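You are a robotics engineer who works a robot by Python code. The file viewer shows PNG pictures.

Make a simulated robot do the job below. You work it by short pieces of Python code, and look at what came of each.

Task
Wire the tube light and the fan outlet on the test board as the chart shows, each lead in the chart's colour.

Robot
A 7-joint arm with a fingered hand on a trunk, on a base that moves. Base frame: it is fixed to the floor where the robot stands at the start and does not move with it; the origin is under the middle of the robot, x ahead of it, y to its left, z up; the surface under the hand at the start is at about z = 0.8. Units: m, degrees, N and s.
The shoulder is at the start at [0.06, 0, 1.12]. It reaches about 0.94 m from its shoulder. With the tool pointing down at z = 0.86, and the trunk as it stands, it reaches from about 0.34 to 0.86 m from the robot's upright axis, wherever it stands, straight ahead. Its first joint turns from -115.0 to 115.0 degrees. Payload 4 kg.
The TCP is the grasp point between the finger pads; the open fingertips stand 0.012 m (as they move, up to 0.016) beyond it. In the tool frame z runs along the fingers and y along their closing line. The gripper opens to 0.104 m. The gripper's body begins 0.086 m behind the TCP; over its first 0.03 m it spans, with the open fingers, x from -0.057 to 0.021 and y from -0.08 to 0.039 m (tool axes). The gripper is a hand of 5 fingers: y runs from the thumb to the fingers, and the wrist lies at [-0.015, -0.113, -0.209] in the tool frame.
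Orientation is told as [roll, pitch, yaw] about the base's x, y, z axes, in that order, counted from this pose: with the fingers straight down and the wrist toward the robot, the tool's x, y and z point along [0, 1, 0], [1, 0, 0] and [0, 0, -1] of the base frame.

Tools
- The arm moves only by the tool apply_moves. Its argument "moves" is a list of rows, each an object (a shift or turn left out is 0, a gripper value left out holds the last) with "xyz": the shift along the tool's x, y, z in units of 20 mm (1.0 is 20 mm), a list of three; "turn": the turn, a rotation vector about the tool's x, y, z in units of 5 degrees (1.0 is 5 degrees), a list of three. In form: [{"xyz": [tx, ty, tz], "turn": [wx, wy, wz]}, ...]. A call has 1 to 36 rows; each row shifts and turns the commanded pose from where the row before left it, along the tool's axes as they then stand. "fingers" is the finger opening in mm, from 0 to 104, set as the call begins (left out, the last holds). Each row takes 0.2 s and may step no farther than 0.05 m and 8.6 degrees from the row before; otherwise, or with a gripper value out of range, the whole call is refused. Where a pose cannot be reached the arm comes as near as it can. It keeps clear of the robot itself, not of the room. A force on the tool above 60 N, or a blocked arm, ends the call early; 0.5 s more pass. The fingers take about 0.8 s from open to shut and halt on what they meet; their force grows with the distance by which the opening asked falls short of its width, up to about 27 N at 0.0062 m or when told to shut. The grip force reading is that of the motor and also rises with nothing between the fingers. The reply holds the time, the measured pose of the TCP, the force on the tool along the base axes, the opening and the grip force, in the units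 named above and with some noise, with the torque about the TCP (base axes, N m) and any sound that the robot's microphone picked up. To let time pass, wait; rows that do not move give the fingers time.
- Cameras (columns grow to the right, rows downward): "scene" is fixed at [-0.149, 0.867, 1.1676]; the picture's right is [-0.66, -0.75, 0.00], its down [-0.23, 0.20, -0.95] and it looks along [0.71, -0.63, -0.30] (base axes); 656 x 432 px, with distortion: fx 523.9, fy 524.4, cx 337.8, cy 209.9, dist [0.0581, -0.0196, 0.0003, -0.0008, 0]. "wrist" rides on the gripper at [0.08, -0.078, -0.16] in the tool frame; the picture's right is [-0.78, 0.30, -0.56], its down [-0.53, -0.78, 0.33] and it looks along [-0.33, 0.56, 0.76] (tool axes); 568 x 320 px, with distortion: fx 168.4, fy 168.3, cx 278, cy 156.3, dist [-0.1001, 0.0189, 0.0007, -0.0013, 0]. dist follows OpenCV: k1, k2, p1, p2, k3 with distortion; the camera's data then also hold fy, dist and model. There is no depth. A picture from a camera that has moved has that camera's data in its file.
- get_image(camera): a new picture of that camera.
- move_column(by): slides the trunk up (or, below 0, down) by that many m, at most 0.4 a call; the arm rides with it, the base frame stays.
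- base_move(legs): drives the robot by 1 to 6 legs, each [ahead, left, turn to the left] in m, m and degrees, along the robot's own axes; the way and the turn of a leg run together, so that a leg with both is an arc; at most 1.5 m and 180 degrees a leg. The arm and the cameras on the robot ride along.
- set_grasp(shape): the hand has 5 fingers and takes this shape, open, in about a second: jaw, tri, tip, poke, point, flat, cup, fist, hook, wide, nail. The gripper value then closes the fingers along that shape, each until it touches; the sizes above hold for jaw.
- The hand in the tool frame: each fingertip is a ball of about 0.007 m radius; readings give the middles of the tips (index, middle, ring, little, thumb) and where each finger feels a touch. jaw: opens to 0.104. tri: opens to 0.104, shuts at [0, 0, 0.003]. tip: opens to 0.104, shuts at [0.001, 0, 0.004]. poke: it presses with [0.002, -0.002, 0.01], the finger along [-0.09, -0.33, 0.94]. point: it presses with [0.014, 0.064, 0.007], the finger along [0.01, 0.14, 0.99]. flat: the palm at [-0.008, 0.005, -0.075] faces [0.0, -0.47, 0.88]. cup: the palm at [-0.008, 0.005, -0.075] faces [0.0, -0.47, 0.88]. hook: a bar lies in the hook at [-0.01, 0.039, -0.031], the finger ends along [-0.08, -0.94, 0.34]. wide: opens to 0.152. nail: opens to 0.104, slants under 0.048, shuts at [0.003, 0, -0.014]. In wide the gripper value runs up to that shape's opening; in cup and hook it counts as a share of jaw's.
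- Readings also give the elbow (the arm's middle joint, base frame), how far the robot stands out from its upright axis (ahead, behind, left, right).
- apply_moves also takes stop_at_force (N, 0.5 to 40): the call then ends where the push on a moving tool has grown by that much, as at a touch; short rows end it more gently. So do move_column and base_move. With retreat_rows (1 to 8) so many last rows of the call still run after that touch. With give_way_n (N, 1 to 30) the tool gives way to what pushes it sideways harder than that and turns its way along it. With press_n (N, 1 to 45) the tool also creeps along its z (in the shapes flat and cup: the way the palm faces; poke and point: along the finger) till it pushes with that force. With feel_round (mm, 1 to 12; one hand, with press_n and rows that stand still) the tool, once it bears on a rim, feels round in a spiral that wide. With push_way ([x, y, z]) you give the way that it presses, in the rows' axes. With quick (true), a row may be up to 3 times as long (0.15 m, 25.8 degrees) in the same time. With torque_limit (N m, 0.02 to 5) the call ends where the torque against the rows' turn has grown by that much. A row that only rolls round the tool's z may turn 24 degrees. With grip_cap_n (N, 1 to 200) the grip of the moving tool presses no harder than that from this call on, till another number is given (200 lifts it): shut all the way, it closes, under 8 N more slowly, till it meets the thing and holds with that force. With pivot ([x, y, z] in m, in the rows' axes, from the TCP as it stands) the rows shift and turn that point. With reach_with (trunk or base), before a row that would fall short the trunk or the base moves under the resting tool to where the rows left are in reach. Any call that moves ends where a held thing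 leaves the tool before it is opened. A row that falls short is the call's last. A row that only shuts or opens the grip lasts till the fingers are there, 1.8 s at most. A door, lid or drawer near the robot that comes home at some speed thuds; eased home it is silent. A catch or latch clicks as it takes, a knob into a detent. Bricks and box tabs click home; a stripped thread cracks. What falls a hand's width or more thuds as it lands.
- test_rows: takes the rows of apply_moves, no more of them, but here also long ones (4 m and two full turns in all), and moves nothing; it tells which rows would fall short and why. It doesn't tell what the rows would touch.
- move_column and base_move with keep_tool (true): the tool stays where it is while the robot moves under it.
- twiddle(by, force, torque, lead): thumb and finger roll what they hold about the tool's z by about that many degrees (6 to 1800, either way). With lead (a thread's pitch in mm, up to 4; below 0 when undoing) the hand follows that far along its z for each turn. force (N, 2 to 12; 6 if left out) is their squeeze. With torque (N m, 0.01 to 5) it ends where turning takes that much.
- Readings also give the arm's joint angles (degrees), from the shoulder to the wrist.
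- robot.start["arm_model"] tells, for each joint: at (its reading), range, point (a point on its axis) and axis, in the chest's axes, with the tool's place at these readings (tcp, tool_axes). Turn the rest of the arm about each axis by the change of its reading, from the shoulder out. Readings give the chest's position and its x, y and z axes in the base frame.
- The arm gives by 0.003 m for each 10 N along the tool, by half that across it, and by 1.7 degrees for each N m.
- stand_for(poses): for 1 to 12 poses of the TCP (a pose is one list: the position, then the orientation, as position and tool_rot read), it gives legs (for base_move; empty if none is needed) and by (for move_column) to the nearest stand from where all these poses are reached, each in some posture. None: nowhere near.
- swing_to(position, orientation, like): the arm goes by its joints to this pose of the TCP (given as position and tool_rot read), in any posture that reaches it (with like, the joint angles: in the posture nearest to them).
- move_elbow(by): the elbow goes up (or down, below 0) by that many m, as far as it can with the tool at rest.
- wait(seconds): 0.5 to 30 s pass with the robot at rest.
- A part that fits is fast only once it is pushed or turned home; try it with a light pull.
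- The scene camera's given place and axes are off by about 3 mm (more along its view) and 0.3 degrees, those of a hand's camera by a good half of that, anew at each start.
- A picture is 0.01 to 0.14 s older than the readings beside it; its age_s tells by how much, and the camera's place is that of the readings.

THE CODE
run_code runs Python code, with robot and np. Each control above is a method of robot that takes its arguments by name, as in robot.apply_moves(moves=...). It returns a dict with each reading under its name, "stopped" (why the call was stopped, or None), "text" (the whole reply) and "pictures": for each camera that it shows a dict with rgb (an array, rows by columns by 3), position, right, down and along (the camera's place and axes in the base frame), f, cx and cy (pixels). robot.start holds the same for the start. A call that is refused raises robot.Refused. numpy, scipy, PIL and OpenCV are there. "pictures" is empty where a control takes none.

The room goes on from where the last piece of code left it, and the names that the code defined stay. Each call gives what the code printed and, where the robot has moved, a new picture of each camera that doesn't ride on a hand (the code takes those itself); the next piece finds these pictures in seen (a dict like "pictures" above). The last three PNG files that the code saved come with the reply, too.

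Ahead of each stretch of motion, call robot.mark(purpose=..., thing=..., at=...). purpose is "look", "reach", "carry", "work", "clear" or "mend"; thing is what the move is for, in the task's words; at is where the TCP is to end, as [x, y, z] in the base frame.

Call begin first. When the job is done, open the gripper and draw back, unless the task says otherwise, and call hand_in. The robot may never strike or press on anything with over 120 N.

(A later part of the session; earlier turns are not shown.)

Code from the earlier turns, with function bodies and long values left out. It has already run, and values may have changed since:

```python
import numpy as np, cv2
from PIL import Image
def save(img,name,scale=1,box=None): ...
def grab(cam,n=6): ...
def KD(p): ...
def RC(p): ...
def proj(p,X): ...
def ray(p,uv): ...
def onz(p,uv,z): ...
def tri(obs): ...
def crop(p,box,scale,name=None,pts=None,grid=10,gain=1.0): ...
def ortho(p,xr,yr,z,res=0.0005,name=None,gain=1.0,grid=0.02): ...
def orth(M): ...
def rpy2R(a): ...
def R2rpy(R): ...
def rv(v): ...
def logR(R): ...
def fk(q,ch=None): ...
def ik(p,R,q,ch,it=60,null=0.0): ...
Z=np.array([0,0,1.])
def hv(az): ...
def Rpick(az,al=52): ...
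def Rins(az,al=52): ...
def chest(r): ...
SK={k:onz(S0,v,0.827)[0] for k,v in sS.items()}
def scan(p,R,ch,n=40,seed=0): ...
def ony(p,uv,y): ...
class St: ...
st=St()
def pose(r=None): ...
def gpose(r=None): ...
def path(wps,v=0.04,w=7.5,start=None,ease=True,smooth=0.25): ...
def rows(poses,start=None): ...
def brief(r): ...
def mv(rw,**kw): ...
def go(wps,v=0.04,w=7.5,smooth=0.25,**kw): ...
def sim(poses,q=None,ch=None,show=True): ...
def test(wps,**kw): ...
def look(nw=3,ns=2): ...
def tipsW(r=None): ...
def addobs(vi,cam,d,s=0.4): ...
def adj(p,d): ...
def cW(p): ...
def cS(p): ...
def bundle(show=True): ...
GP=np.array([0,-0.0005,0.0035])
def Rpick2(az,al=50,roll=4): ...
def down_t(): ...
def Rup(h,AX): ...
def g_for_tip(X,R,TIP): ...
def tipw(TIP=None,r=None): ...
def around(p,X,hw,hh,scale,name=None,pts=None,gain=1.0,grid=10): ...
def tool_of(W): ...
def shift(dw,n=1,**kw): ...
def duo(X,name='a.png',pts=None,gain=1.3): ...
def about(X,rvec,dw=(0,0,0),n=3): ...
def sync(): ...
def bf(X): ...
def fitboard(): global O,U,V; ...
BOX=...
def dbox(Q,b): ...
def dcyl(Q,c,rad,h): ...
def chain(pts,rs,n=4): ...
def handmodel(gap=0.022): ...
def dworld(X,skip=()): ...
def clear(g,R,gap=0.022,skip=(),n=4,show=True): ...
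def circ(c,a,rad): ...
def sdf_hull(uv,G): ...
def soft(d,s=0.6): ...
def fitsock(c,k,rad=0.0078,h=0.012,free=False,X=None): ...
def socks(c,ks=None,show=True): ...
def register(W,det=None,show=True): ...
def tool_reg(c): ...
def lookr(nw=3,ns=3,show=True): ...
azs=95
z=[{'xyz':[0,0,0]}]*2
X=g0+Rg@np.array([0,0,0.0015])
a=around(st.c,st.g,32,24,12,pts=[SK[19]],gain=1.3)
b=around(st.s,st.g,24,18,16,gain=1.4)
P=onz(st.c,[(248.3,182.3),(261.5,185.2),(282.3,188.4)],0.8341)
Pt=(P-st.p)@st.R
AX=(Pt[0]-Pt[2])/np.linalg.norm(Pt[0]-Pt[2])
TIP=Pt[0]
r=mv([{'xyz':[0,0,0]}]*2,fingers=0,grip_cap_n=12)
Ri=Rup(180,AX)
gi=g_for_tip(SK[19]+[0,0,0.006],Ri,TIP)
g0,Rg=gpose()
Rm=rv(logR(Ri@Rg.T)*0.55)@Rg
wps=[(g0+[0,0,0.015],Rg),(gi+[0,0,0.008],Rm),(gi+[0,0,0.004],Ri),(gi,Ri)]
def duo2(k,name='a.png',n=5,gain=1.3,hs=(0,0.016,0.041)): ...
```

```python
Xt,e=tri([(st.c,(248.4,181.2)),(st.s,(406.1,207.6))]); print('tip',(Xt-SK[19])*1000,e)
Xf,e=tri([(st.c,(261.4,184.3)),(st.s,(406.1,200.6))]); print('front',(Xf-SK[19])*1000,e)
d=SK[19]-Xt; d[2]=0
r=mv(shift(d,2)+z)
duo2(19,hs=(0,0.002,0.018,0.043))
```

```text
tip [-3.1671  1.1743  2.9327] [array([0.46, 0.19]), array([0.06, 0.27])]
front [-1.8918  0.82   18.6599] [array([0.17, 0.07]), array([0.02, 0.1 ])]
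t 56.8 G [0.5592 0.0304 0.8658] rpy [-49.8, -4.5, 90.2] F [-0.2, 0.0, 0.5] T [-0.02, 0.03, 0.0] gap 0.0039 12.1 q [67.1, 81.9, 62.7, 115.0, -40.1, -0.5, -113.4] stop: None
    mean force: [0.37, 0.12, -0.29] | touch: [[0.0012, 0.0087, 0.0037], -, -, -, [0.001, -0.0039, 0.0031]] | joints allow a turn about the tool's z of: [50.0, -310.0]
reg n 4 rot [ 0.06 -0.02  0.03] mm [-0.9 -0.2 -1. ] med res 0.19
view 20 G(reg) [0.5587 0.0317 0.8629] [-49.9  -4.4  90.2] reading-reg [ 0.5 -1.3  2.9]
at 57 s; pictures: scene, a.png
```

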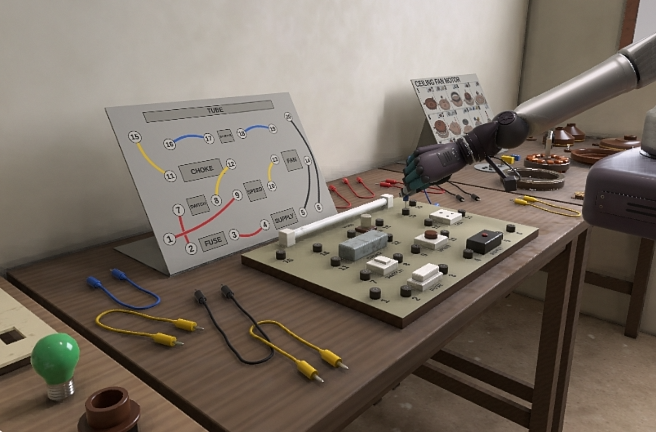

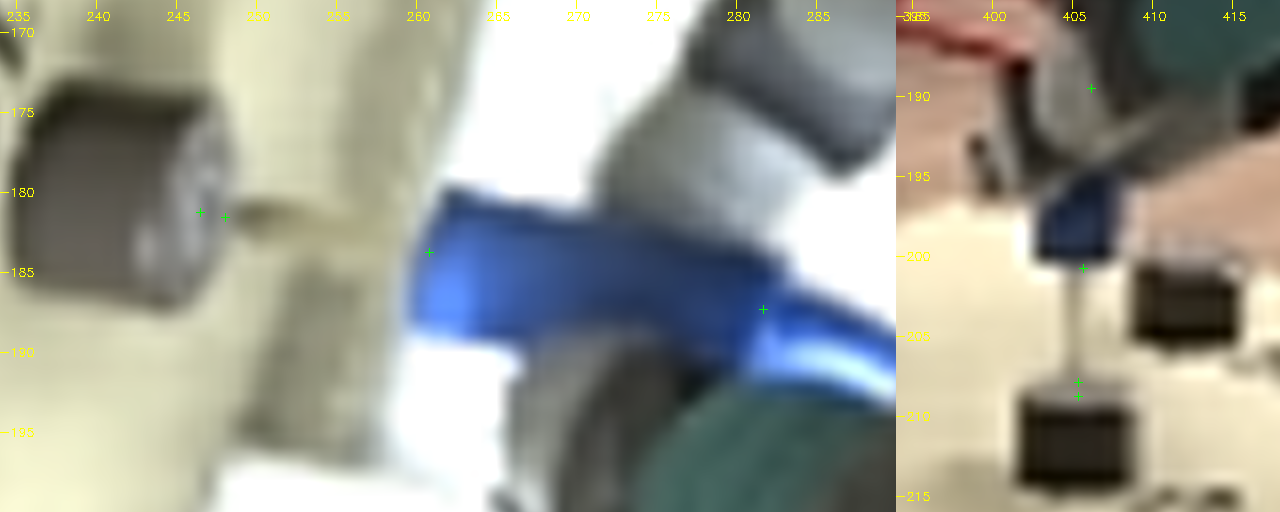

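```python
import re
def meanF(r):
    m=re.search(r'mean force: \[(.*?)\]',r['text']); return np.array([float(x) for x in m.group(1).split(',')]) if m else np.array(r['wrist_force'])
robot.mark(purpose='work',thing='blue lead, plug into socket 19',at=[0.556,0.032,0.847])
for j,dz in enumerate([4,3,3,3,3,3]):
    r=mv(shift([0,0,-dz/1000],2)+z); F=meanF(r)
    if F[2]>9: break
duo2(19,hs=(0,0.025))
```

```text
t 57.6 G [0.56   0.0311 0.8623] rpy [-49.8, -4.5, 90.2] F [-0.7, -0.6, 0.0] T [-0.01, -0.03, -0.01] gap 0.004 11.9 q [67.1, 82.6, 62.5, 114.7, -40.4, -0.4, -113.7] stop: None
    mean force: [-0.09, -0.36, -0.08] | touch: [[0.0004, 0.008, 0.0034], -, -, -, [0.0007, -0.0043, 0.0027]] | joints allow a turn about the tool's z of: [50.0, -310.0]
t 58.5 G [0.5591 0.03   0.8582] rpy [-49.8, -4.5, 90.2] F [-0.8, 0.0, 1.5] T [0.02, 0.02, -0.02] gap 0.004 12.1 q [67.1, 83.0, 62.3, 114.5, -40.7, -0.5, -113.9] stop: None
    mean force: [-0.05, -0.22, 0.72] | touch: [[0.0009, 0.0083, 0.0041], -, -, -, [0.0016, -0.0039, 0.0029]] | joints allow a turn about the tool's z of: [50.0, -310.0]
t 59.5 G [0.5587 0.0317 0.8562] rpy [-50.0, -4.5, 90.3] F [-0.6, 0.1, 3.0] T [0.01, 0.06, 0.01] gap 0.0045 11.8 q [67.0, 83.4, 62.1, 114.3, -40.9, -0.6, -114.0] stop: None
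    mean force: [-0.62, 0.73, 3.24] | touch: [[0.0008, 0.0078, 0.0042], -, -, -, [0.0006, -0.0039, 0.0035]] | joints allow a turn about the tool's z of: [50.0, -310.0]
t 60.5 G [0.56   0.0304 0.8539] rpy [-50.0, -4.5, 90.3] F [-0.7, 1.0, 5.2] T [0.01, 0.01, 0.01] gap 0.0041 11.8 q [66.9, 83.8, 61.9, 114.2, -41.2, -0.7, -114.1] stop: None
    mean force: [-1.44, 0.39, 5.68] | touch: [[0.0013, 0.0077, 0.0042], -, -, -, [-0.0001, -0.0043, 0.0032]] | joints allow a turn about the tool's z of: [40.0, -310.0]
t 61.6 G [0.5592 0.0317 0.8525] rpy [-50.1, -4.5, 90.3] F [-2.1, 1.7, 7.0] T [0.03, -0.04, -0.04] gap 0.0041 11.8 q [66.9, 84.2, 61.8, 114.0, -41.4, -0.8, -114.3] stop: None
    mean force: [-2.07, 0.38, 7.79] | touch: [[0.0008, 0.0077, 0.0037], -, -, -, [-0.0002, -0.0042, 0.003]] | joints allow a turn about the tool's z of: [40.0, -310.0]
t 62.6 G [0.5579 0.0315 0.8495] rpy [-50.0, -4.6, 90.3] F [-1.9, 0.3, 9.7] T [0.05, 0.0, -0.02] gap 0.0041 11.6 q [67.0, 84.6, 61.6, 114.0, -41.7, -0.9, -114.5] stop: None
    mean force: [-1.62, 0.2, 10.31] | touch: [[0.0001, 0.009, 0.004], -, -, -, [0.0, -0.0041, 0.0026]] | joints allow a turn about the tool's z of: [40.0, -310.0]
reg n 3 rot [ 0.02 -0.02 -0.01] mm [-1.5 -1.5  0.6] med res 0.19
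view 21 G(reg) [0.5573 0.032  0.8476] [-50.   -4.5  90.4] reading-reg [ 0.5 -0.5  1.9]
at 63 s; pictures: scene, a.png
```

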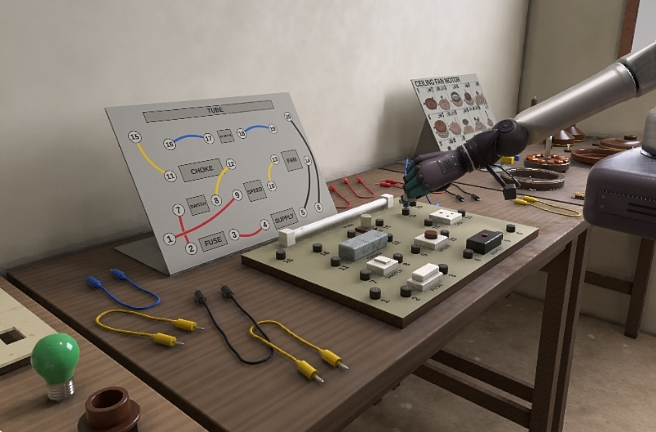

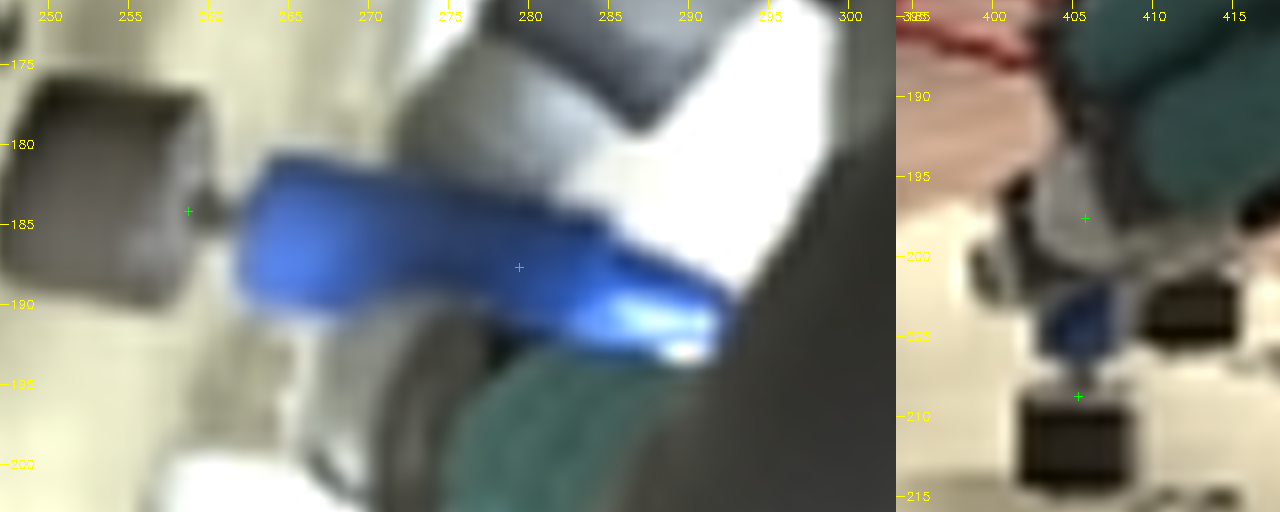

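```python
for j,dz in enumerate([3,3,3,2,2]):
    r=mv(shift([-0.0003 if j==0 else 0,0,-dz/1000],2)+z,fingers=0,grip_cap_n=22); F=meanF(r)
    if F[2]>19: break
duo2(19,hs=(0,0.025))
```

```text
t 63.6 G [0.557  0.0299 0.8485] rpy [-50.0, -4.4, 90.3] F [-1.5, 0.4, 11.5] T [0.06, 0.01, 0.02] gap 0.0041 22.7 q [66.9, 84.7, 61.4, 113.9, -41.8, -0.9, -114.5] stop: None
    mean force: [-1.84, 0.77, 11.46] | touch: [[0.0021, 0.0084, 0.0035], -, -, -, [0.0008, -0.0026, 0.0033]] | joints allow a turn about the tool's z of: [40.0, -310.0]
t 64.4 G [0.5579 0.0304 0.8438] rpy [-50.0, -4.4, 90.3] F [-1.8, -0.3, 10.1] T [0.07, -0.01, 0.02] gap 0.0041 22.2 q [66.8, 85.1, 61.1, 113.7, -42.0, -1.1, -114.7] stop: None
    mean force: [-1.6, 1.42, 10.12] | touch: [[0.0012, 0.0076, 0.0041], -, -, -, [0.0001, -0.0026, 0.0029]] | joints allow a turn about the tool's z of: [40.0, -310.0] | heard: snap
t 65.3 G [0.5595 0.0315 0.8421] rpy [-50.2, -4.4, 90.3] F [-2.0, 0.7, 16.0] T [0.09, -0.01, 0.01] gap 0.0041 21.8 q [66.9, 85.4, 61.0, 113.6, -42.3, -1.1, -114.8] stop: None
    mean force: [-2.81, 0.85, 15.43] | touch: [[0.0005, 0.0078, 0.0038], -, -, -, [-0.001, -0.003, 0.003]] | joints allow a turn about the tool's z of: [40.0, -310.0]
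t 66.4 G [0.5573 0.0304 0.8413] rpy [-50.2, -4.5, 90.2] F [-5.4, -0.1, 16.5] T [0.11, -0.04, -0.07] gap 0.0035 22.5 q [66.9, 85.7, 60.9, 113.5, -42.4, -1.2, -114.9] stop: None
    mean force: [-4.08, -0.02, 16.48] | touch: [[0.0002, 0.0093, 0.0046], -, -, -, [-0.0019, -0.0031, 0.0026]] | joints allow a turn about the tool's z of: [40.0, -310.0]
t 67.3 G [0.5572 0.0308 0.8415] rpy [-50.1, -4.5, 90.3] F [-4.6, -0.9, 18.2] T [0.16, -0.08, -0.03] gap 0.0035 21.7 q [66.9, 85.9, 60.9, 113.5, -42.5, -1.3, -115.0] stop: None
    mean force: [-4.33, -1.02, 17.85] | touch: [[-0.0001, 0.0087, 0.0039], -, -, -, [-0.0029, -0.0037, 0.0033]] | joints allow a turn about the tool's z of: [40.0, -310.0]
reg n 4 rot [0.01 0.06 0.01] mm [ 0.1 -1.3  0.3] med res 0.15
view 22 G(reg) [0.5565 0.0313 0.8396] [-50.3  -4.5  90.3] reading-reg [ 0.7 -0.6  1.9]
at 67 s; pictures: scene, a.png
```

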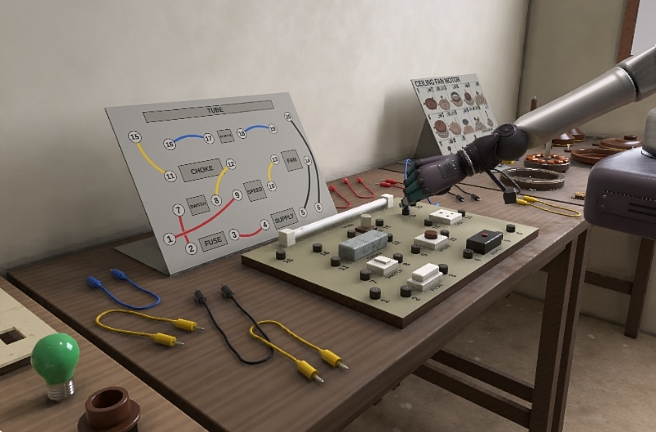

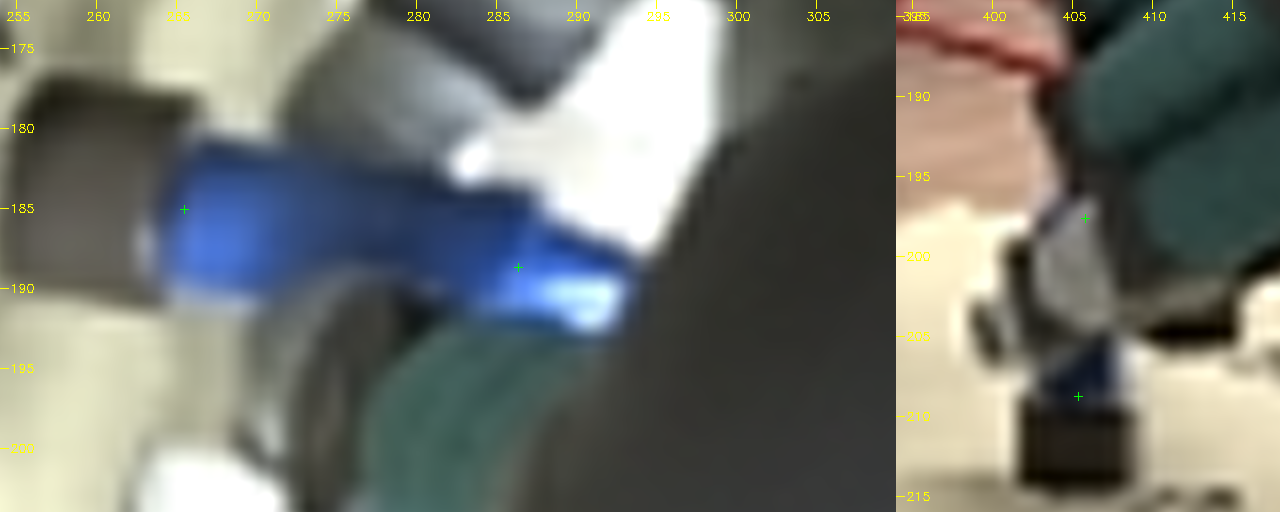

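```python
st.plugged[19]='blue'
crop(st.c,(120,150,360,320),6,'a.png',grid=20)
crop(st.s,(370,140,480,230),9,'b.png')
```

```text
at 67 s; pictures: a.png, b.png
```

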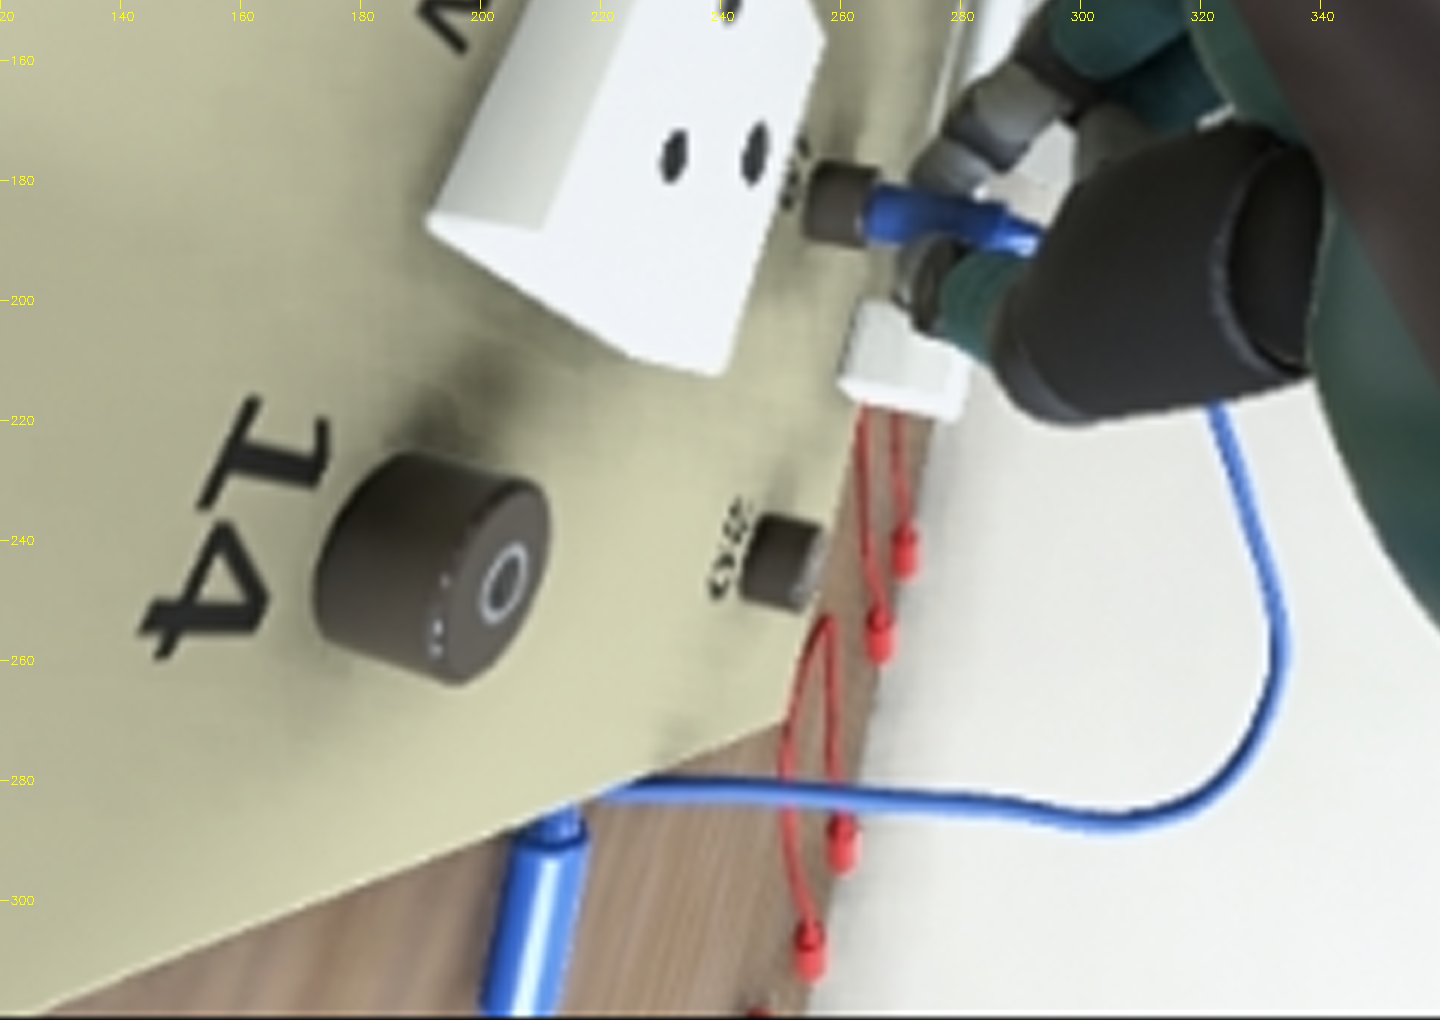

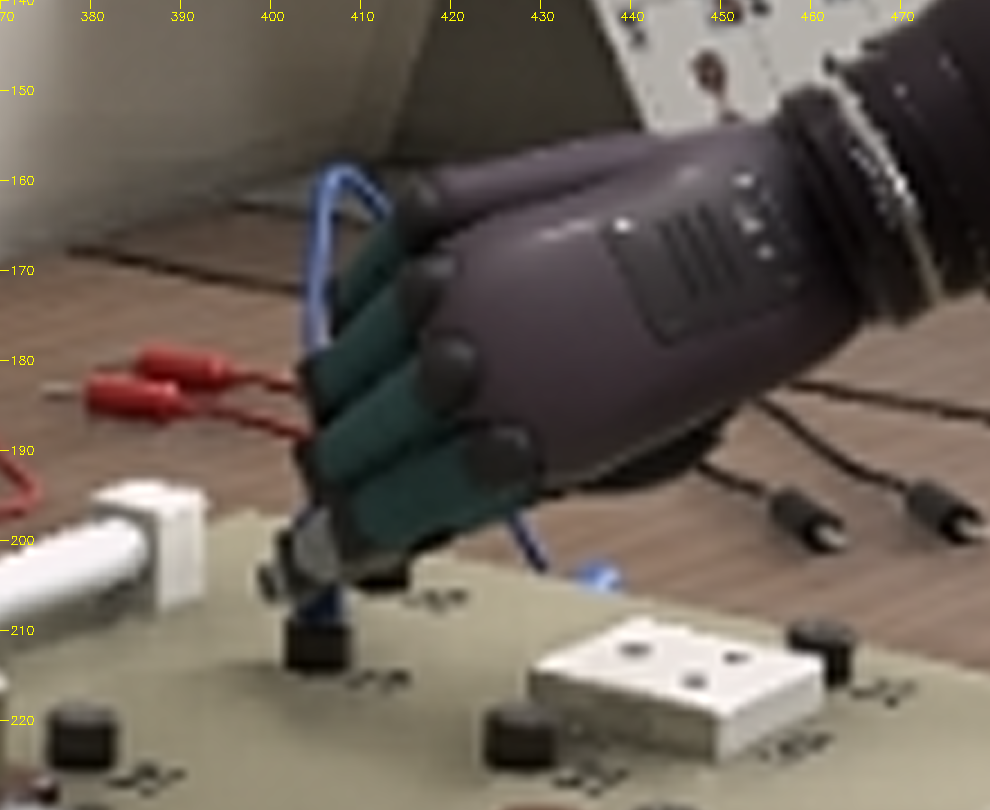

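```python
print(onz(st.c,[(211.5,290.5),(206.5,319)],0.806), onz(st.s,[(436.5,204.5)],0.81))
print('cord',tri([(st.c,(240,281.3)),(st.s,(428,199))])[0],tri([(st.c,(333.5,258)),(st.s,(407.5,158.5))])[0])
ch=chest(st.r); qc=np.array(st.r['joint angles'])
for az_,al in [(268,90),(268,110),(268,65),(250,100)]:
    R=Rpick(az_,al); g=np.array([0.572,-0.098,0.81]); print(az_,al); clear(g,R)
    for q in scan(g-R@GP,R,ch,12): print('   ',np.round(q),'elbow',fk(q,ch)[2][3])
for az_ in range(0,360,30):
    print(az_,end=' '); clear(SK[18]+[0,0,0.006],Rpick(az_,50),0.012,skip=('s18',),n=2)
for h in range(90,300,30):
    print('ins',h,end=' '); clear(SK[18]+[0,0,0.012],Rins(h,50),0.012,skip=('s18',),n=2)
```

```text
[[ 0.5628 -0.0766  0.806 ]
 [ 0.5746 -0.1     0.806 ]] [[ 0.5684 -0.0889  0.81  ]]
cord [ 0.5744 -0.0639  0.8266] [ 0.6054 -0.0211  0.9208]
268 90
[(15.0, 'index', 'table'), (19.5, 'thumb', 'table'), (21.6, 'curl', 'board'), (24.2, 'index', 'board')]
    [  29.   87.   61.   48.  -58.  107. -164.] elbow [ 0.365  -0.1706  1.1363]
    [-12.  86. -57.  48.  47. 103. 154.] elbow [0.4    0.0737 1.1462]
    [ -12.   85.  -55.   48. -135. -102.  -26.] elbow [0.4003 0.0712 1.15  ]
    [  26.   83.   48.   48.  135. -102.   13.] elbow [ 0.3722 -0.1511  1.1652]
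268 110
[(13.6, 'index', 'table'), (18.4, 'thumb', 'table'), (28.0, 'index', 'board'), (31.7, 'curl', 'board')]
    [  4.  80. -28.  43.  32. 104. 150.] elbow [ 0.4033 -0.0273  1.1781]
    [   1.   83.  -39.   43. -138. -106.  -34.] elbow [ 0.4062 -0.0075  1.1651]
    [  32.   88.   56.   43.  138. -106.   -1.] elbow [ 0.3551 -0.1875  1.1349]
268 65
[(7.2, 'curl', 'board'), (12.3, 'curl', 's20'), (14.7, 'index', 'table'), (17.8, 'thumb', 'table')]
    [  12.   81.   32.   47.  -47.  102. -153.] elbow [ 0.3969 -0.0754  1.1741]
    [-24. 100. -84.  47.  59. 107. 165.] elbow [0.3739 0.1405 1.0619]
    [ -23.   93.  -70.   47. -134. -102.  -11.] elbow [0.3813 0.1342 1.0989]
    [  12.   81.   31.   47.  134. -102.   26.] elbow [ 0.3971 -0.0731  1.1755]
250 100
[(14.5, 'index', 'table'), (17.8, 'index', 'board'), (19.2, 'thumb', 'table'), (21.7, 'curl', 'board')]
    [  37.   90.   68.   48.  -50.  103. -155.] elbow [ 0.339  -0.2115  1.1203]
    [ -5.  84. -52.  48.  57. 105. 162.] elbow [0.406  0.0279 1.1569]
    [  -1.   80.  -40.   48. -134. -101.  -15.] elbow [0.404  0.0057 1.1796]
0 [(-5.8, 'thumb', 'starter'), (6.6, 'tips', 'starter')]
30 [(4.2, 'thumb', 'starter'), (7.6, 'tips', 'starter')]
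60 [(11.7, 'tips', 'starter'), (14.2, 'curl', 'p19')]
90 [(-7.4, 'curl', 'p19'), (-3.8, 'palm', 'p19')]
120 [(-2.6, 'curl', 'tube'), (14.0, 'tips', 'starter')]
150 [(-9.1, 'curl', 'tube'), (7.2, 'index', 'starter')]
180 [(-9.1, 'curl', 'tube'), (-3.0, 'index', 'starter')]
210 [(-6.9, 'curl', 'tube'), (-3.8, 'index', 'starter')]
240 [(-11.4, 'curl', 'starter'), (-3.1, 'wrist', 'chart')]
270 [(-11.3, 'curl', 'starter'), (11.1, 'index', 'starter')]
300 [(-0.5, 'thumb', 'starter'), (1.3, 'curl', 'starter')]
330 [(-7.1, 'thumb', 'starter'), (8.9, 'tips', 'starter')]
ins 90 [(4.5, 'thumb', 'starter'), (10.8, 'index', 'tube')]
ins 120 [(-1.5, 'index', 'starter'), (11.0, 'curl', 'starter')]
ins 150 [(-5.1, 'index', 'starter'), (9.0, 'tips', 'starter')]
ins 180 [(-4.2, 'index', 'starter'), (6.2, 'tips', 'starter')]
ins 210 [(4.9, 'index', 'starter'), (6.9, 'tips', 'starter')]
ins 240 [(11.0, 'tips', 'starter'), (17.8, 'index', 'starter')]
ins 270 [(17.4, 'tips', 'starter'), (19.3, 'thumb', 'p19')]
at 67 s; pictures: none, as the robot has not moved
```

```python
BOX['starter']=(.238,.262,.222,.258,0,.007); BOX['can']=(.242,.258,.231,.249,0,.032)
def Rpk(az,al=50,s=1,roll=2):
    """s=+1: pin toward the index side, s=-1: toward the little finger; al: angle between pin and fingers"""
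    d=hv(az); a=np.radians(al); z=d*np.cos(a)-Z*np.sin(a); x=s*(d*np.sin(a)+Z*np.cos(a)); R=np.array([x,np.cross(z,x),z]).T
    return rv(s*d*np.radians(roll))@R
def pathclear(ps,gap=0.022,skip=()):
    best=[]
    for j,(g,R) in enumerate(ps): best.append(clear(g,R,gap,skip,show=False)[0]+(j,))
    print('path clearance',sorted(best)[:3])
g0,Rg=gpose(); Rb=Rpk(292,103,-1); gB=np.array([0.565,-0.098,0.862])
Rm=rv(logR(Rb@Rg.T)*0.6)@Rg
wps=[(g0+[-0.03,0,0.025],Rg),(np.array([0.51,-0.08,0.885]),Rm),(gB,Rb)]
ps=path(wps,v=0.03); sim(ps); pathclear(ps[1:],skip=('p19','s19'))
robot.mark(purpose='clear',thing='blue plug in socket 19',at=[0.527,0.03,0.866])
r=mv(shift([0,0,0.004],1),fingers=22)
robot.mark(purpose='reach',thing='blue lead, second plug',at=[0.567,-0.09,0.81])
go(wps,v=0.03)
lookr(3,3)
crop(st.c,(170,80,400,300),5,'a.png',grid=20)
crop(st.s,(370,120,500,230),8,'b.png')
```

```text
sim n 14 end [ 53.  58.  41.  94.   4.  22. -53.   0.] min [  53.   57.   41.   94.  -43.   -3. -114.    0.] max [ 74.  84.  61. 121.   4.  22. -53.   0.]
path clearance [(35.5, 'tips', 'fan', 1), (36.2, 'tips', 'fan', 2), (36.6, 'tips', 'fan', 0)]
t 68.1 G [0.5607 0.0307 0.8362] rpy [-49.7, -4.3, 90.1] F [0.4, 0.0, -0.6] T [0.02, 0.03, 0.01] gap 0.0197 0.1 q [66.5, 85.9, 60.6, 113.0, -42.5, -1.0, -114.9] stop: None
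    joints allow a turn about the tool's z of: [40.0, -310.0]
t 71.7 G [ 0.5651 -0.099   0.8645] rpy [12.8, 2.0, 22.2] F [0.4, 0.6, -0.5] T [-0.03, 0.01, -0.03] gap 0.02 0.0 q [51.0, 55.4, 37.0, 94.9, 12.7, 22.7, -60.5] stop: None
    joints allow a turn about the tool's z of: [220.0, -150.0]
    err mm [ 0.1341 -1.0159  2.5065] deg [-0.1852 -0.0752  0.207 ]
reg n 7 rot [-0.01 -0.07 -0.07] mm [-0.4  1.2  0.1] med res 0.1
view 23 G(reg) [ 0.565  -0.0979  0.8635] [12.7  2.  22.3] reading-reg [ 0.1 -1.1  1. ]
at 72 s; pictures: scene, a.png, b.png
```

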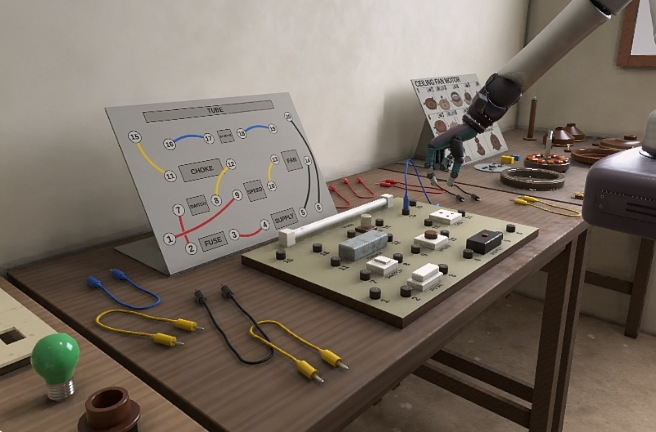

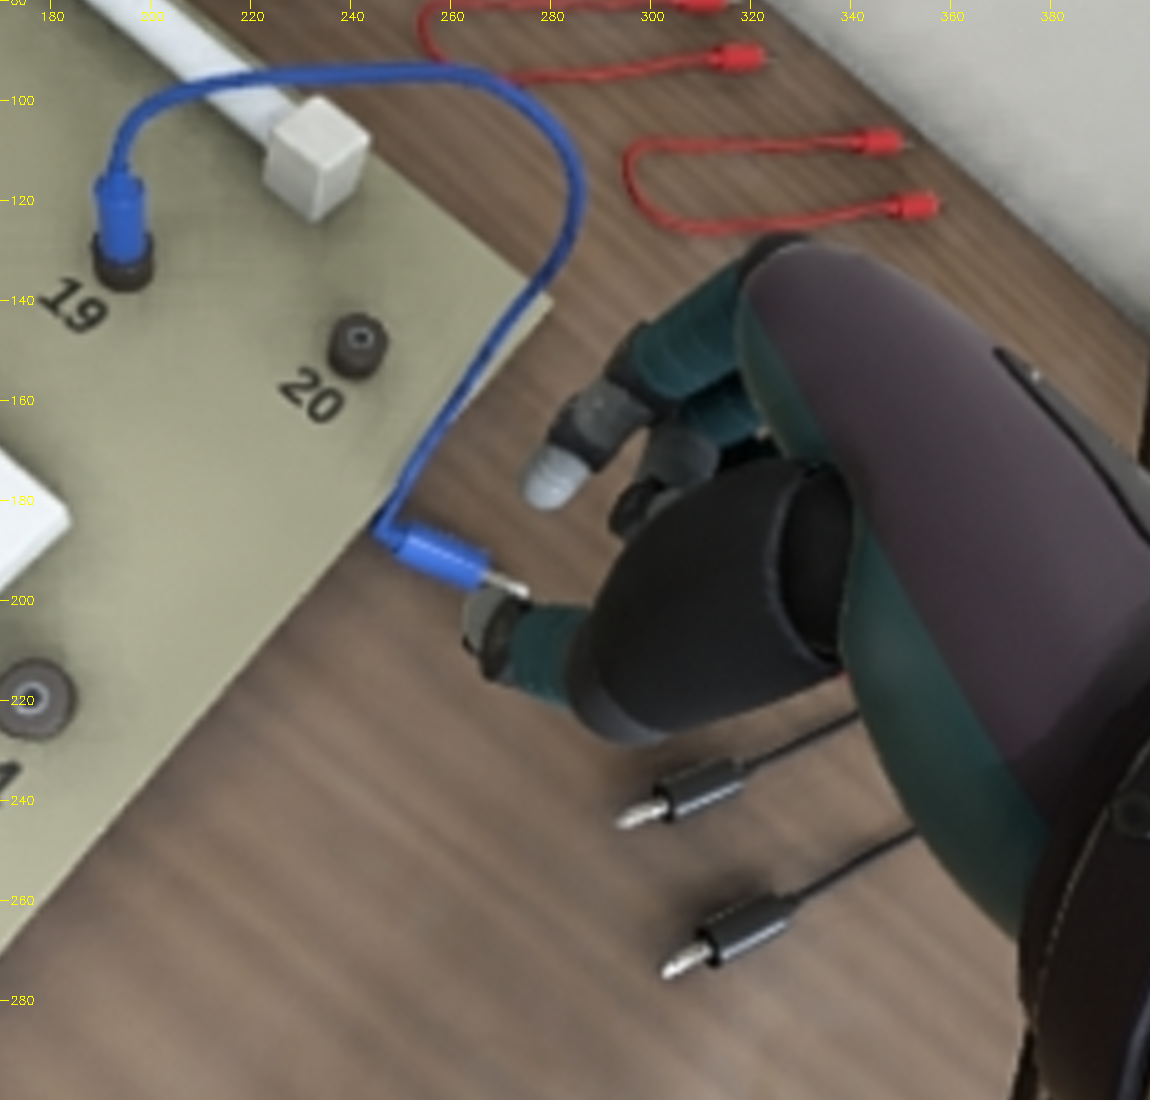

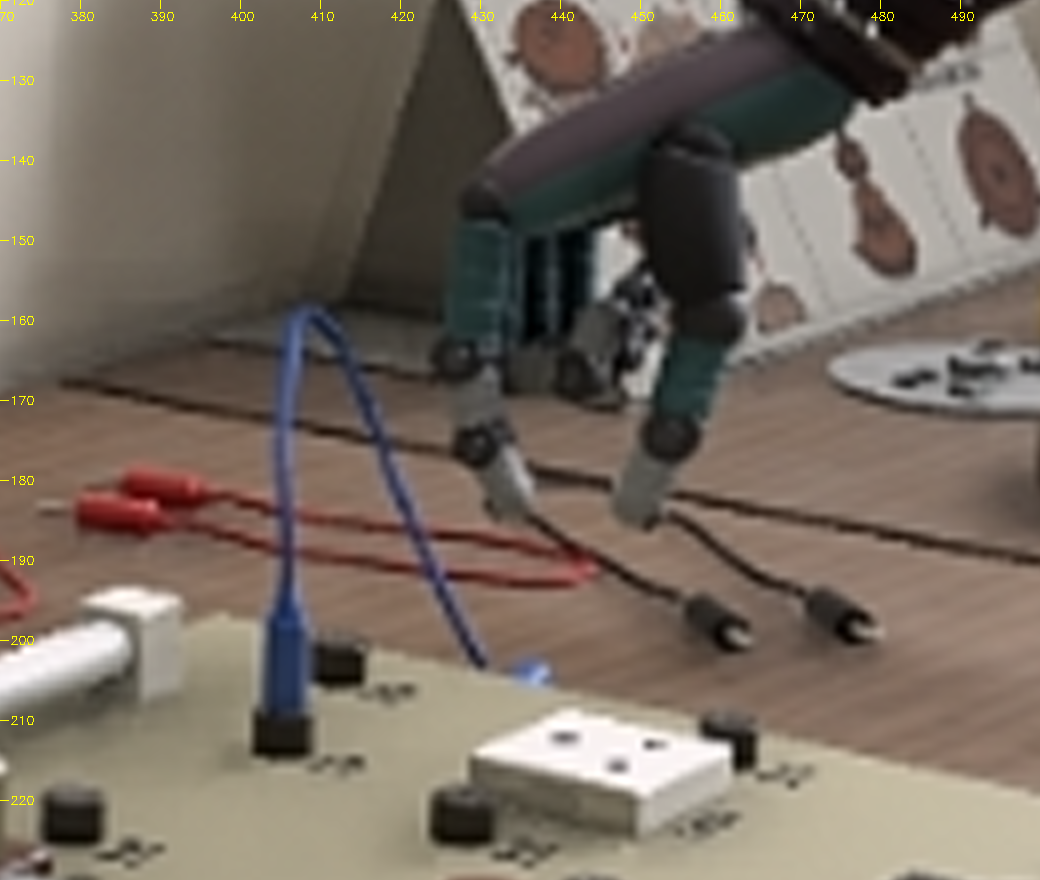

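```python
def lying(c,uv_tip,uv_rear,z,back=0.029):
    P=onz(c,[uv_tip,uv_rear],z); d=P[0]-P[1]; az=np.degrees(np.arctan2(d[1],d[0]))%360
    mid=(P[0]+P[1])/2; g=mid+hv(az)*(0.0205-back); print('az %.1f len %.1f'%(az,np.linalg.norm(d)*1000),'pinch',g); return g,az
gB,azB=lying(st.c,(275.6,198.7),(250.6,188.2),0.806)
for al in (100,90,70,50,40): print(al,end=' '); clear(np.r_[gB[:2],0.8095],Rpk(azB,al,-1),n=3)
def Rin(h,al=50,s=1):
    hh=hv(h); a=np.radians(al); z=-hh*np.sin(a)-Z*np.cos(a); x=s*(hh*np.cos(a)-Z*np.sin(a)); return np.array([x,np.cross(z,x),z]).T
for k in (14,20,13,18):
  for az_ in (270,300,330,0,30):
    c=clear(SK[k]+[0,0,0.006],Rpk(az_,42,-1),0.012,skip=('s%d'%k,),show=False); print(k,az_,c[:2],end=' | ')
  print()
for h in range(150,331,20):
    print('ins',h,np.round(R2rpy(Rin(h,42,-1))),end=' '); clear(SK[18]+[0,0,0.012],Rin(h,42,-1),0.012,skip=('s18',),n=2)
```

```text
az 294.2 len 40.5 pinch [ 0.5704 -0.0872  0.806 ]
100 [(8.0, 'index', 'board'), (13.7, 'index', 'table'), (19.7, 'thumb', 'table')]
90 [(6.0, 'index', 'board'), (13.5, 'index', 'table'), (19.9, 'thumb', 'table')]
70 [(1.8, 'index', 'board'), (12.1, 'index', 'table'), (16.2, 'index', 's20')]
50 [(-2.1, 'index', 'board'), (3.9, 'index', 's20'), (9.3, 'index', 'table')]
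40 [(-4.8, 'index', 'board'), (-2.1, 'index', 's20'), (5.6, 'thumb', 'board')]
14 270 [(11.2, 'index', 'fan'), (11.8, 'thumb', 'fan')] | 14 300 [(5.4, 'index', 'fan'), (13.1, 'tips', 'fan')] | 14 330 [(3.7, 'index', 'fan'), (7.6, 'tips', 'fan')] | 14 0 [(3.8, 'index', 'fan'), (5.0, 'tips', 'fan')] | 14 30 [(5.7, 'tips', 'fan'), (6.8, 'index', 'fan')] | 
20 270 [(-0.6, 'thumb', 'p19'), (2.5, 'index', 'tube')] | 20 300 [(0.1, 'index', 'tube'), (7.9, 'curl', 'tube')] | 20 330 [(-6.1, 'index', 'p19'), (10.2, 'curl', 'p19')] | 20 0 [(10.0, 'curl', 'p19'), (11.2, 'index', 'p19')] | 20 30 [(16.7, 'index', 'board'), (22.3, 'thumb', 'board')] | 
13 270 [(15.8, 'tips', 'fan'), (16.7, 'index', 'board')] | 13 300 [(13.4, 'tips', 'fan'), (16.7, 'index', 'board')] | 13 330 [(8.4, 'tips', 'fan'), (15.2, 'thumb', 'fan')] | 13 0 [(6.0, 'tips', 'fan'), (9.9, 'thumb', 'fan')] | 13 30 [(6.6, 'tips', 'fan'), (9.3, 'thumb', 'fan')] | 
18 270 [(6.4, 'index', 'tube'), (8.3, 'thumb', 'can')] | 18 300 [(3.5, 'index', 'can'), (10.8, 'curl', 'can')] | 18 330 [(-7.5, 'index', 'can'), (4.7, 'curl', 'can')] | 18 0 [(1.3, 'index', 'can'), (5.3, 'curl', 'can')] | 18 30 [(10.2, 'tips', 'starter'), (13.5, 'index', 'starter')] | 
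ins 150 [  42.    0. -120.] [(3.1, 'thumb', 'can'), (16.3, 'tips', 'starter')]
ins 170 [  42.    0. -100.] [(3.3, 'thumb', 'can'), (15.0, 'tips', 'starter')]
ins 190 [ 42.   0. -80.] [(7.2, 'thumb', 'can'), (14.8, 'tips', 'starter')]
ins 210 [ 42.   0. -60.] [(15.1, 'thumb', 'can'), (15.5, 'tips', 'starter')]
ins 230 [ 42.   0. -40.] [(17.1, 'tips', 'starter'), (19.0, 'tips', 'can')]
ins 250 [ 42.   0. -20.] [(7.1, 'curl', 'p19'), (12.2, 'palm', 'p19')]
ins 270 [42.  0. -0.] [(-4.7, 'curl', 'p19'), (-1.0, 'palm', 'p19')]
ins 290 [42.  0. 20.] [(4.5, 'curl', 'tube'), (10.4, 'palm', 'p19')]
ins 310 [42.  0. 40.] [(-5.2, 'curl', 'tube'), (18.1, 'index', 'tube')]
ins 330 [42.  0. 60.] [(-5.2, 'curl', 'tube'), (15.7, 'tips', 'starter')]
at 72 s; pictures: none, as the robot has not moved
```

```python
def gos(wps,v=0.04,w=7.5,smooth=0.25,hold=0,start=None,**kw):
    """like go, from the registered pose; keeps the aimed pose in st.g, st.R"""
    s0=start or (st.g,st.R); ps=path(wps,v,w,start=s0,smooth=smooth); rw=rows(ps,start=s0)+[{'xyz':[0,0,0]}]*hold
    for i in range(0,len(rw),36):
        r=mv(rw[i:i+36],**kw)
        if r['stopped']: break
    st.g,st.R=ps[-1] if not r['stopped'] else gpose()
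    return r
def brief(r):
    g,R=gpose(r); m=re.search(r'heard: .*',r['text']); t=re.search(r'touch: .*',r['text'])
    tt='' if not t else 'touch '+''.join(n for n,x in zip('IMRLT',re.findall(r'\[[^\[\]]*\]|-',t.group(0)[8:-1])) if x!='-')
    ex=[l for l in r['text'].split('\n') if 'short' in l or 'reach' in l]
    print('t',r['t'],'G',g,'F',np.round(meanF(r),1),'grip',r['grasp_force'],'d %.1f'%(1000*(r['fingertips'][0][1]-r['fingertips'][4][1])),tt,'q',np.round(r['joint angles']).astype(int).tolist(),m.group(0) if m else '',r['stopped'] or '',ex or '')
def pinch(g,az,al,s,zs,thing,fingers=22,via=0.02):
    R=Rpk(az,al,s); h=0.0078+0.0015*min(1,max(0,(al-50)/35))
    robot.mark(purpose='reach',thing=thing,at=[float(g[0]),float(g[1]),zs+0.012])
    wp=[(np.r_[g[:2],zs+h],R)]
    if st.g[2]>zs+h+via+0.008: wp=[(np.r_[g[:2],zs+h+via],R)]+wp
    gos(wp,v=0.014,smooth=0.15,fingers=fingers)
    r=mv([{'xyz':[0,0,0]}]*2,fingers=0,grip_cap_n=5)
    st.hold=dict(al=al,s=s,az=az); return r
def handpic(name='a.png',gain=1.2,sc=True,pts=None):
    a=around(st.c,st.g,36,24,10,gain=gain,pts=pts)
    if sc and st.s is not None: a=np.hstack([a,around(st.s,st.g,24,20,12,gain=gain+0.2,pts=pts)])
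    Image.fromarray(a).save(name)
pinch(gB,azB,90,-1,0.80,'blue lead, second plug')
lookr(2,0); handpic('a.png',sc=False)
```

```text
t 73.4 G [ 0.5695 -0.0873  0.8098] F [-0.1 -0.6  1.5] grip 0.2 d 36.3 touch I q [44, 58, 33, 100, 8, 5, -63]   
t 75.1 G [ 0.57   -0.0868  0.8102] F [0.7 0.1 2.4] grip 4.7 d 20.5 touch IT q [44, 58, 33, 100, 8, 5, -63]   
reg n 3 rot [ 0.   -0.07 -0.02] mm [-0.7 -0.2 -0.8] med res 0.1
view 24 G(reg) [ 0.5698 -0.0856  0.8092] [ 0.3  1.7 24. ] reading-reg [ 0.3 -1.3  1. ]
at 75 s; pictures: scene, a.png
```

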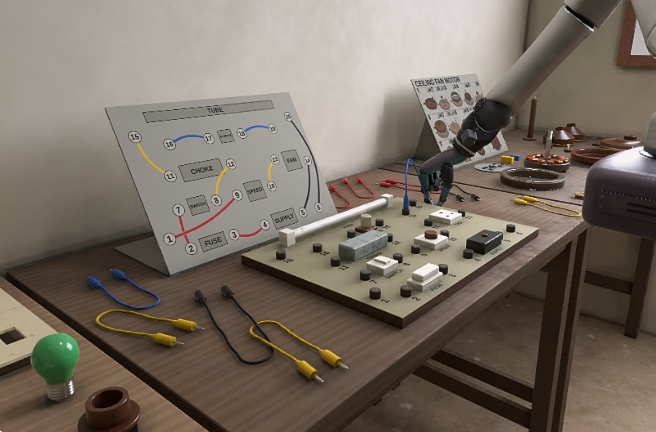

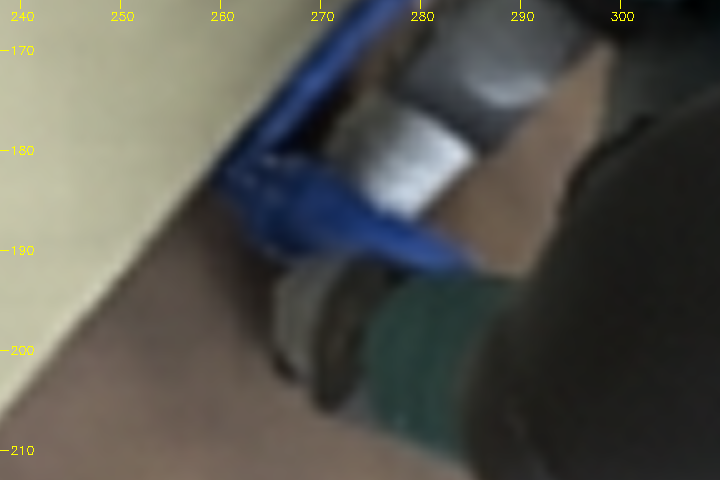

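```python
GP=np.array([0.0005,0.0008,0.0037]); st.g=st.p+st.R@GP
robot.mark(purpose='carry',thing='blue lead, second plug toward socket 18',at=[0.472,-0.047,0.85])
Rs=Rpk(275,90,-1)
gos([(st.g+[0,0,0.022],st.R),(st.g+[-0.02,0.005,0.043],st.R),(SK[14]+[0,0,0.024],Rs),(SK[14]+[0,0,0.017],Rs)],v=0.016,smooth=0.1)
lookr(3,3); handpic(pts=[SK[14]])
```

```text
t 77.6 G [ 0.4706 -0.0475  0.8468] F [0.4 0.5 0.3] grip 4.8 d 19.1 touch IT q [42, 43, 32, 126, 20, -17, -49]   
reg n 6 rot [-0.07 -0.07 -0.03] mm [-1.   0.4 -0.4] med res 0.06
view 25 G(reg) [ 0.4711 -0.0464  0.8449] [-0.1  2.3  5.2] reading-reg [-0.5 -1.2  1.8]
at 78 s; pictures: scene, a.png
```

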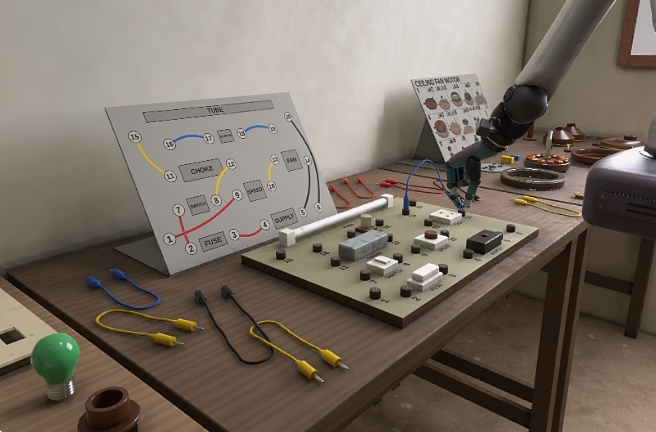

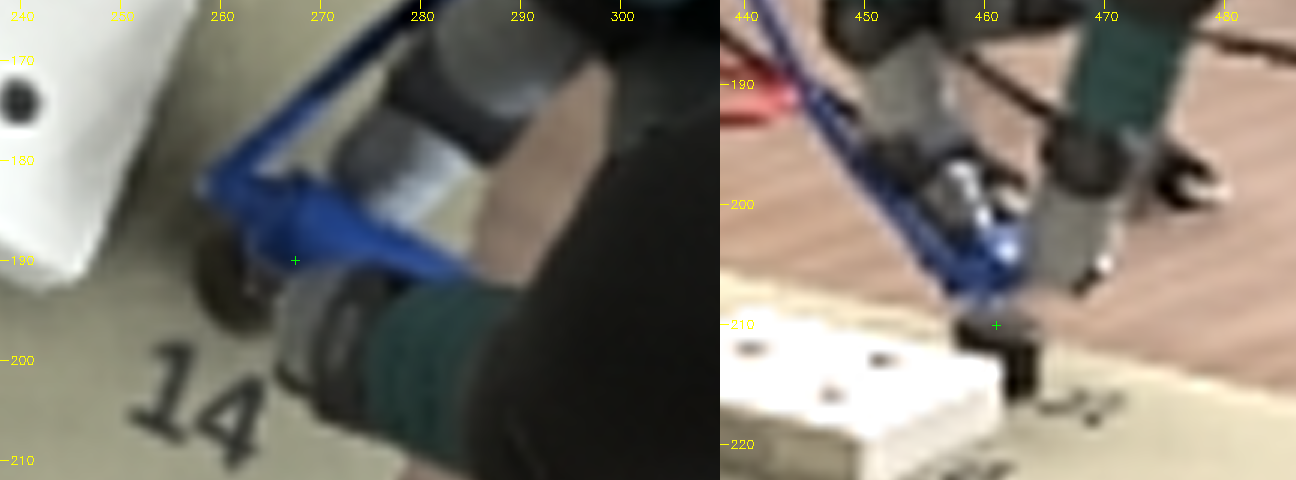

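```python
def seat(k,az,al,s,thing,dz=0.0,X=None):
    X=SK[k] if X is None else X; a0=st.hold['al']
    robot.mark(purpose='work',thing=thing+', seat it in the pinch',at=[float(X[0]),float(X[1]),0.837])
    gos([(X+[0,0,0.0058+dz],Rpk(az,a0,s))],v=0.005)
    gos([(X+[0,0,0.0036+dz],Rpk(az,al,s))],v=0.001,w=7,hold=2,fingers=0,grip_cap_n=2)
    st.hold.update(al=al,az=az); st.cmdz=st.g[2]
seat(14,275,42,-1,'blue lead, second plug')
lookr(3,3); handpic(pts=[SK[14]+[0,0,0.006]+hv(275)*t for t in (0.029,0.013,-0.012)])
```

```text
t 78.6 G [ 0.4721 -0.0473  0.8387] F [-0.4  0.5 10. ] grip 5.1 d 19.1 touch IT q [42, 45, 32, 125, 19, -18, -49]   
t 80.8 G [ 0.4714 -0.0478  0.8353] F [2.1 1.2 4.3] grip 1.9 d 20.1 touch IT q [-6, 52, 12, 124, 59, -62, -74]   
register: few sockets [20]
reg n 1 rot [ 0.04 -0.05 -0.02] mm [-0.4 -0.3 -0. ] med res 0.09
view 26 G(reg) [ 0.474  -0.0472  0.8322] [-48.    1.8   4.7] reading-reg [-2.6 -0.6  3.1]
at 81 s; pictures: scene, a.png
```

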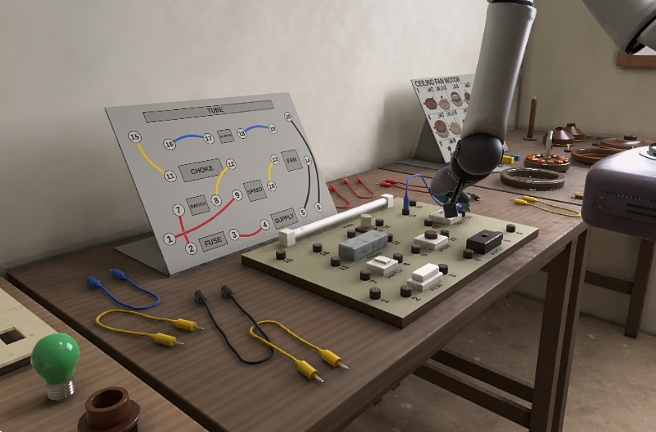

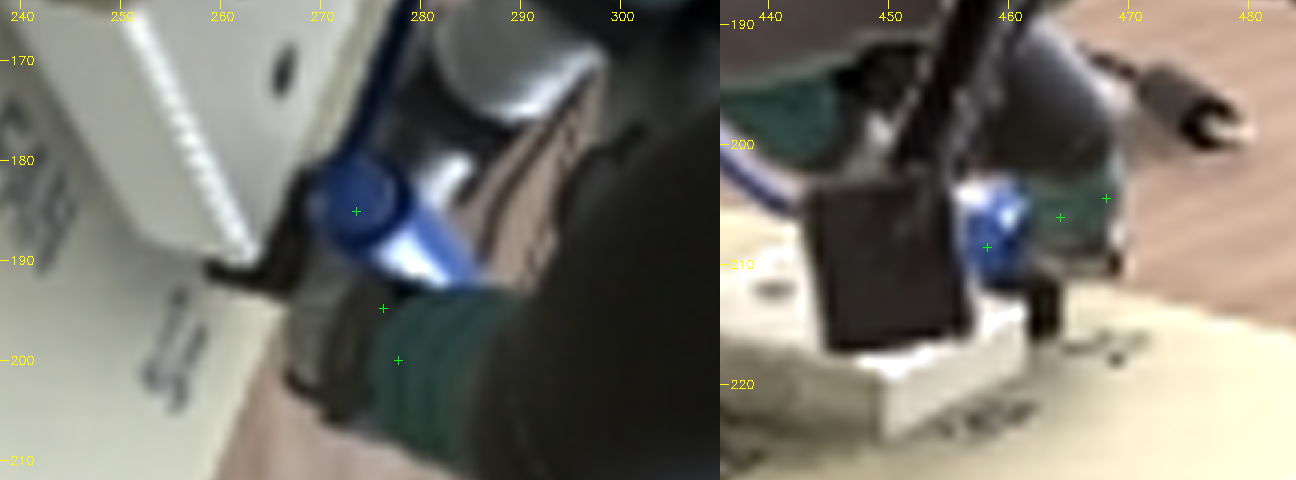

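```python
r=mv([{'xyz':[0,0,0]}]*2,fingers=0,grip_cap_n=12)
robot.mark(purpose='carry',thing='blue lead, second plug to socket 18',at=[0.544,0.129,0.865])
st.g=np.r_[SK[14][:2],st.cmdz]
R1=Rin(255,46,-1)
wps=[(st.g+[0,0,0.02],st.R),(np.array([0.475,-0.035,0.878]),rv(logR(R1@st.R.T)*0.5)@st.R),(np.array([0.485,0.0,0.885]),R1)]
ps=path(wps,v=0.02,w=8,start=(st.g,st.R)); sim(ps); pathclear(ps,0.012)
gos(wps,v=0.02,w=8)
lookr(4,6)
a=around(st.c,st.g,22,18,18,gain=1.2,grid=5); b=around(st.s,st.g,18,18,18,gain=1.4,grid=5); Image.fromarray(np.hstack([a,b])).save('a.png')
```

```text
t 81.8 G [ 0.4719 -0.048   0.8339] F [3.4 0.7 4.8] grip 11.8 d 18.2 touch IT q [-6, 52, 12, 124, 59, -62, -74]   
sim n 14 end [ 79.  72.  58. 126.  -8. -13. -17.   0.] min [ -6.  35.  12. 125.  -8. -61. -74.   0.] max [ 79.  72.  58. 131.  60. -13. -17.   0.]
path clearance [(6.4, 'tips', 's14', 0), (19.9, 'tips', 's14', 1), (24.6, 'tips', 's14', 2)]
t 85.6 G [ 0.486  -0.0031  0.8859] F [-0.7  0.3  0.5] grip 12.2 d 2.5 touch IT q [78, 72, 58, 126, -7, -13, -19]   
reg n 9 rot [-0.06 -0.01 -0.2 ] mm [0.3 0.7 0.3] med res 0.12
view 27 G(reg) [ 0.4853 -0.0015  0.8846] [ 45.6  -0.1 -14.9] reading-reg [ 0.6 -1.7  1.3]
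at 86 s; pictures: scene, a.png
```

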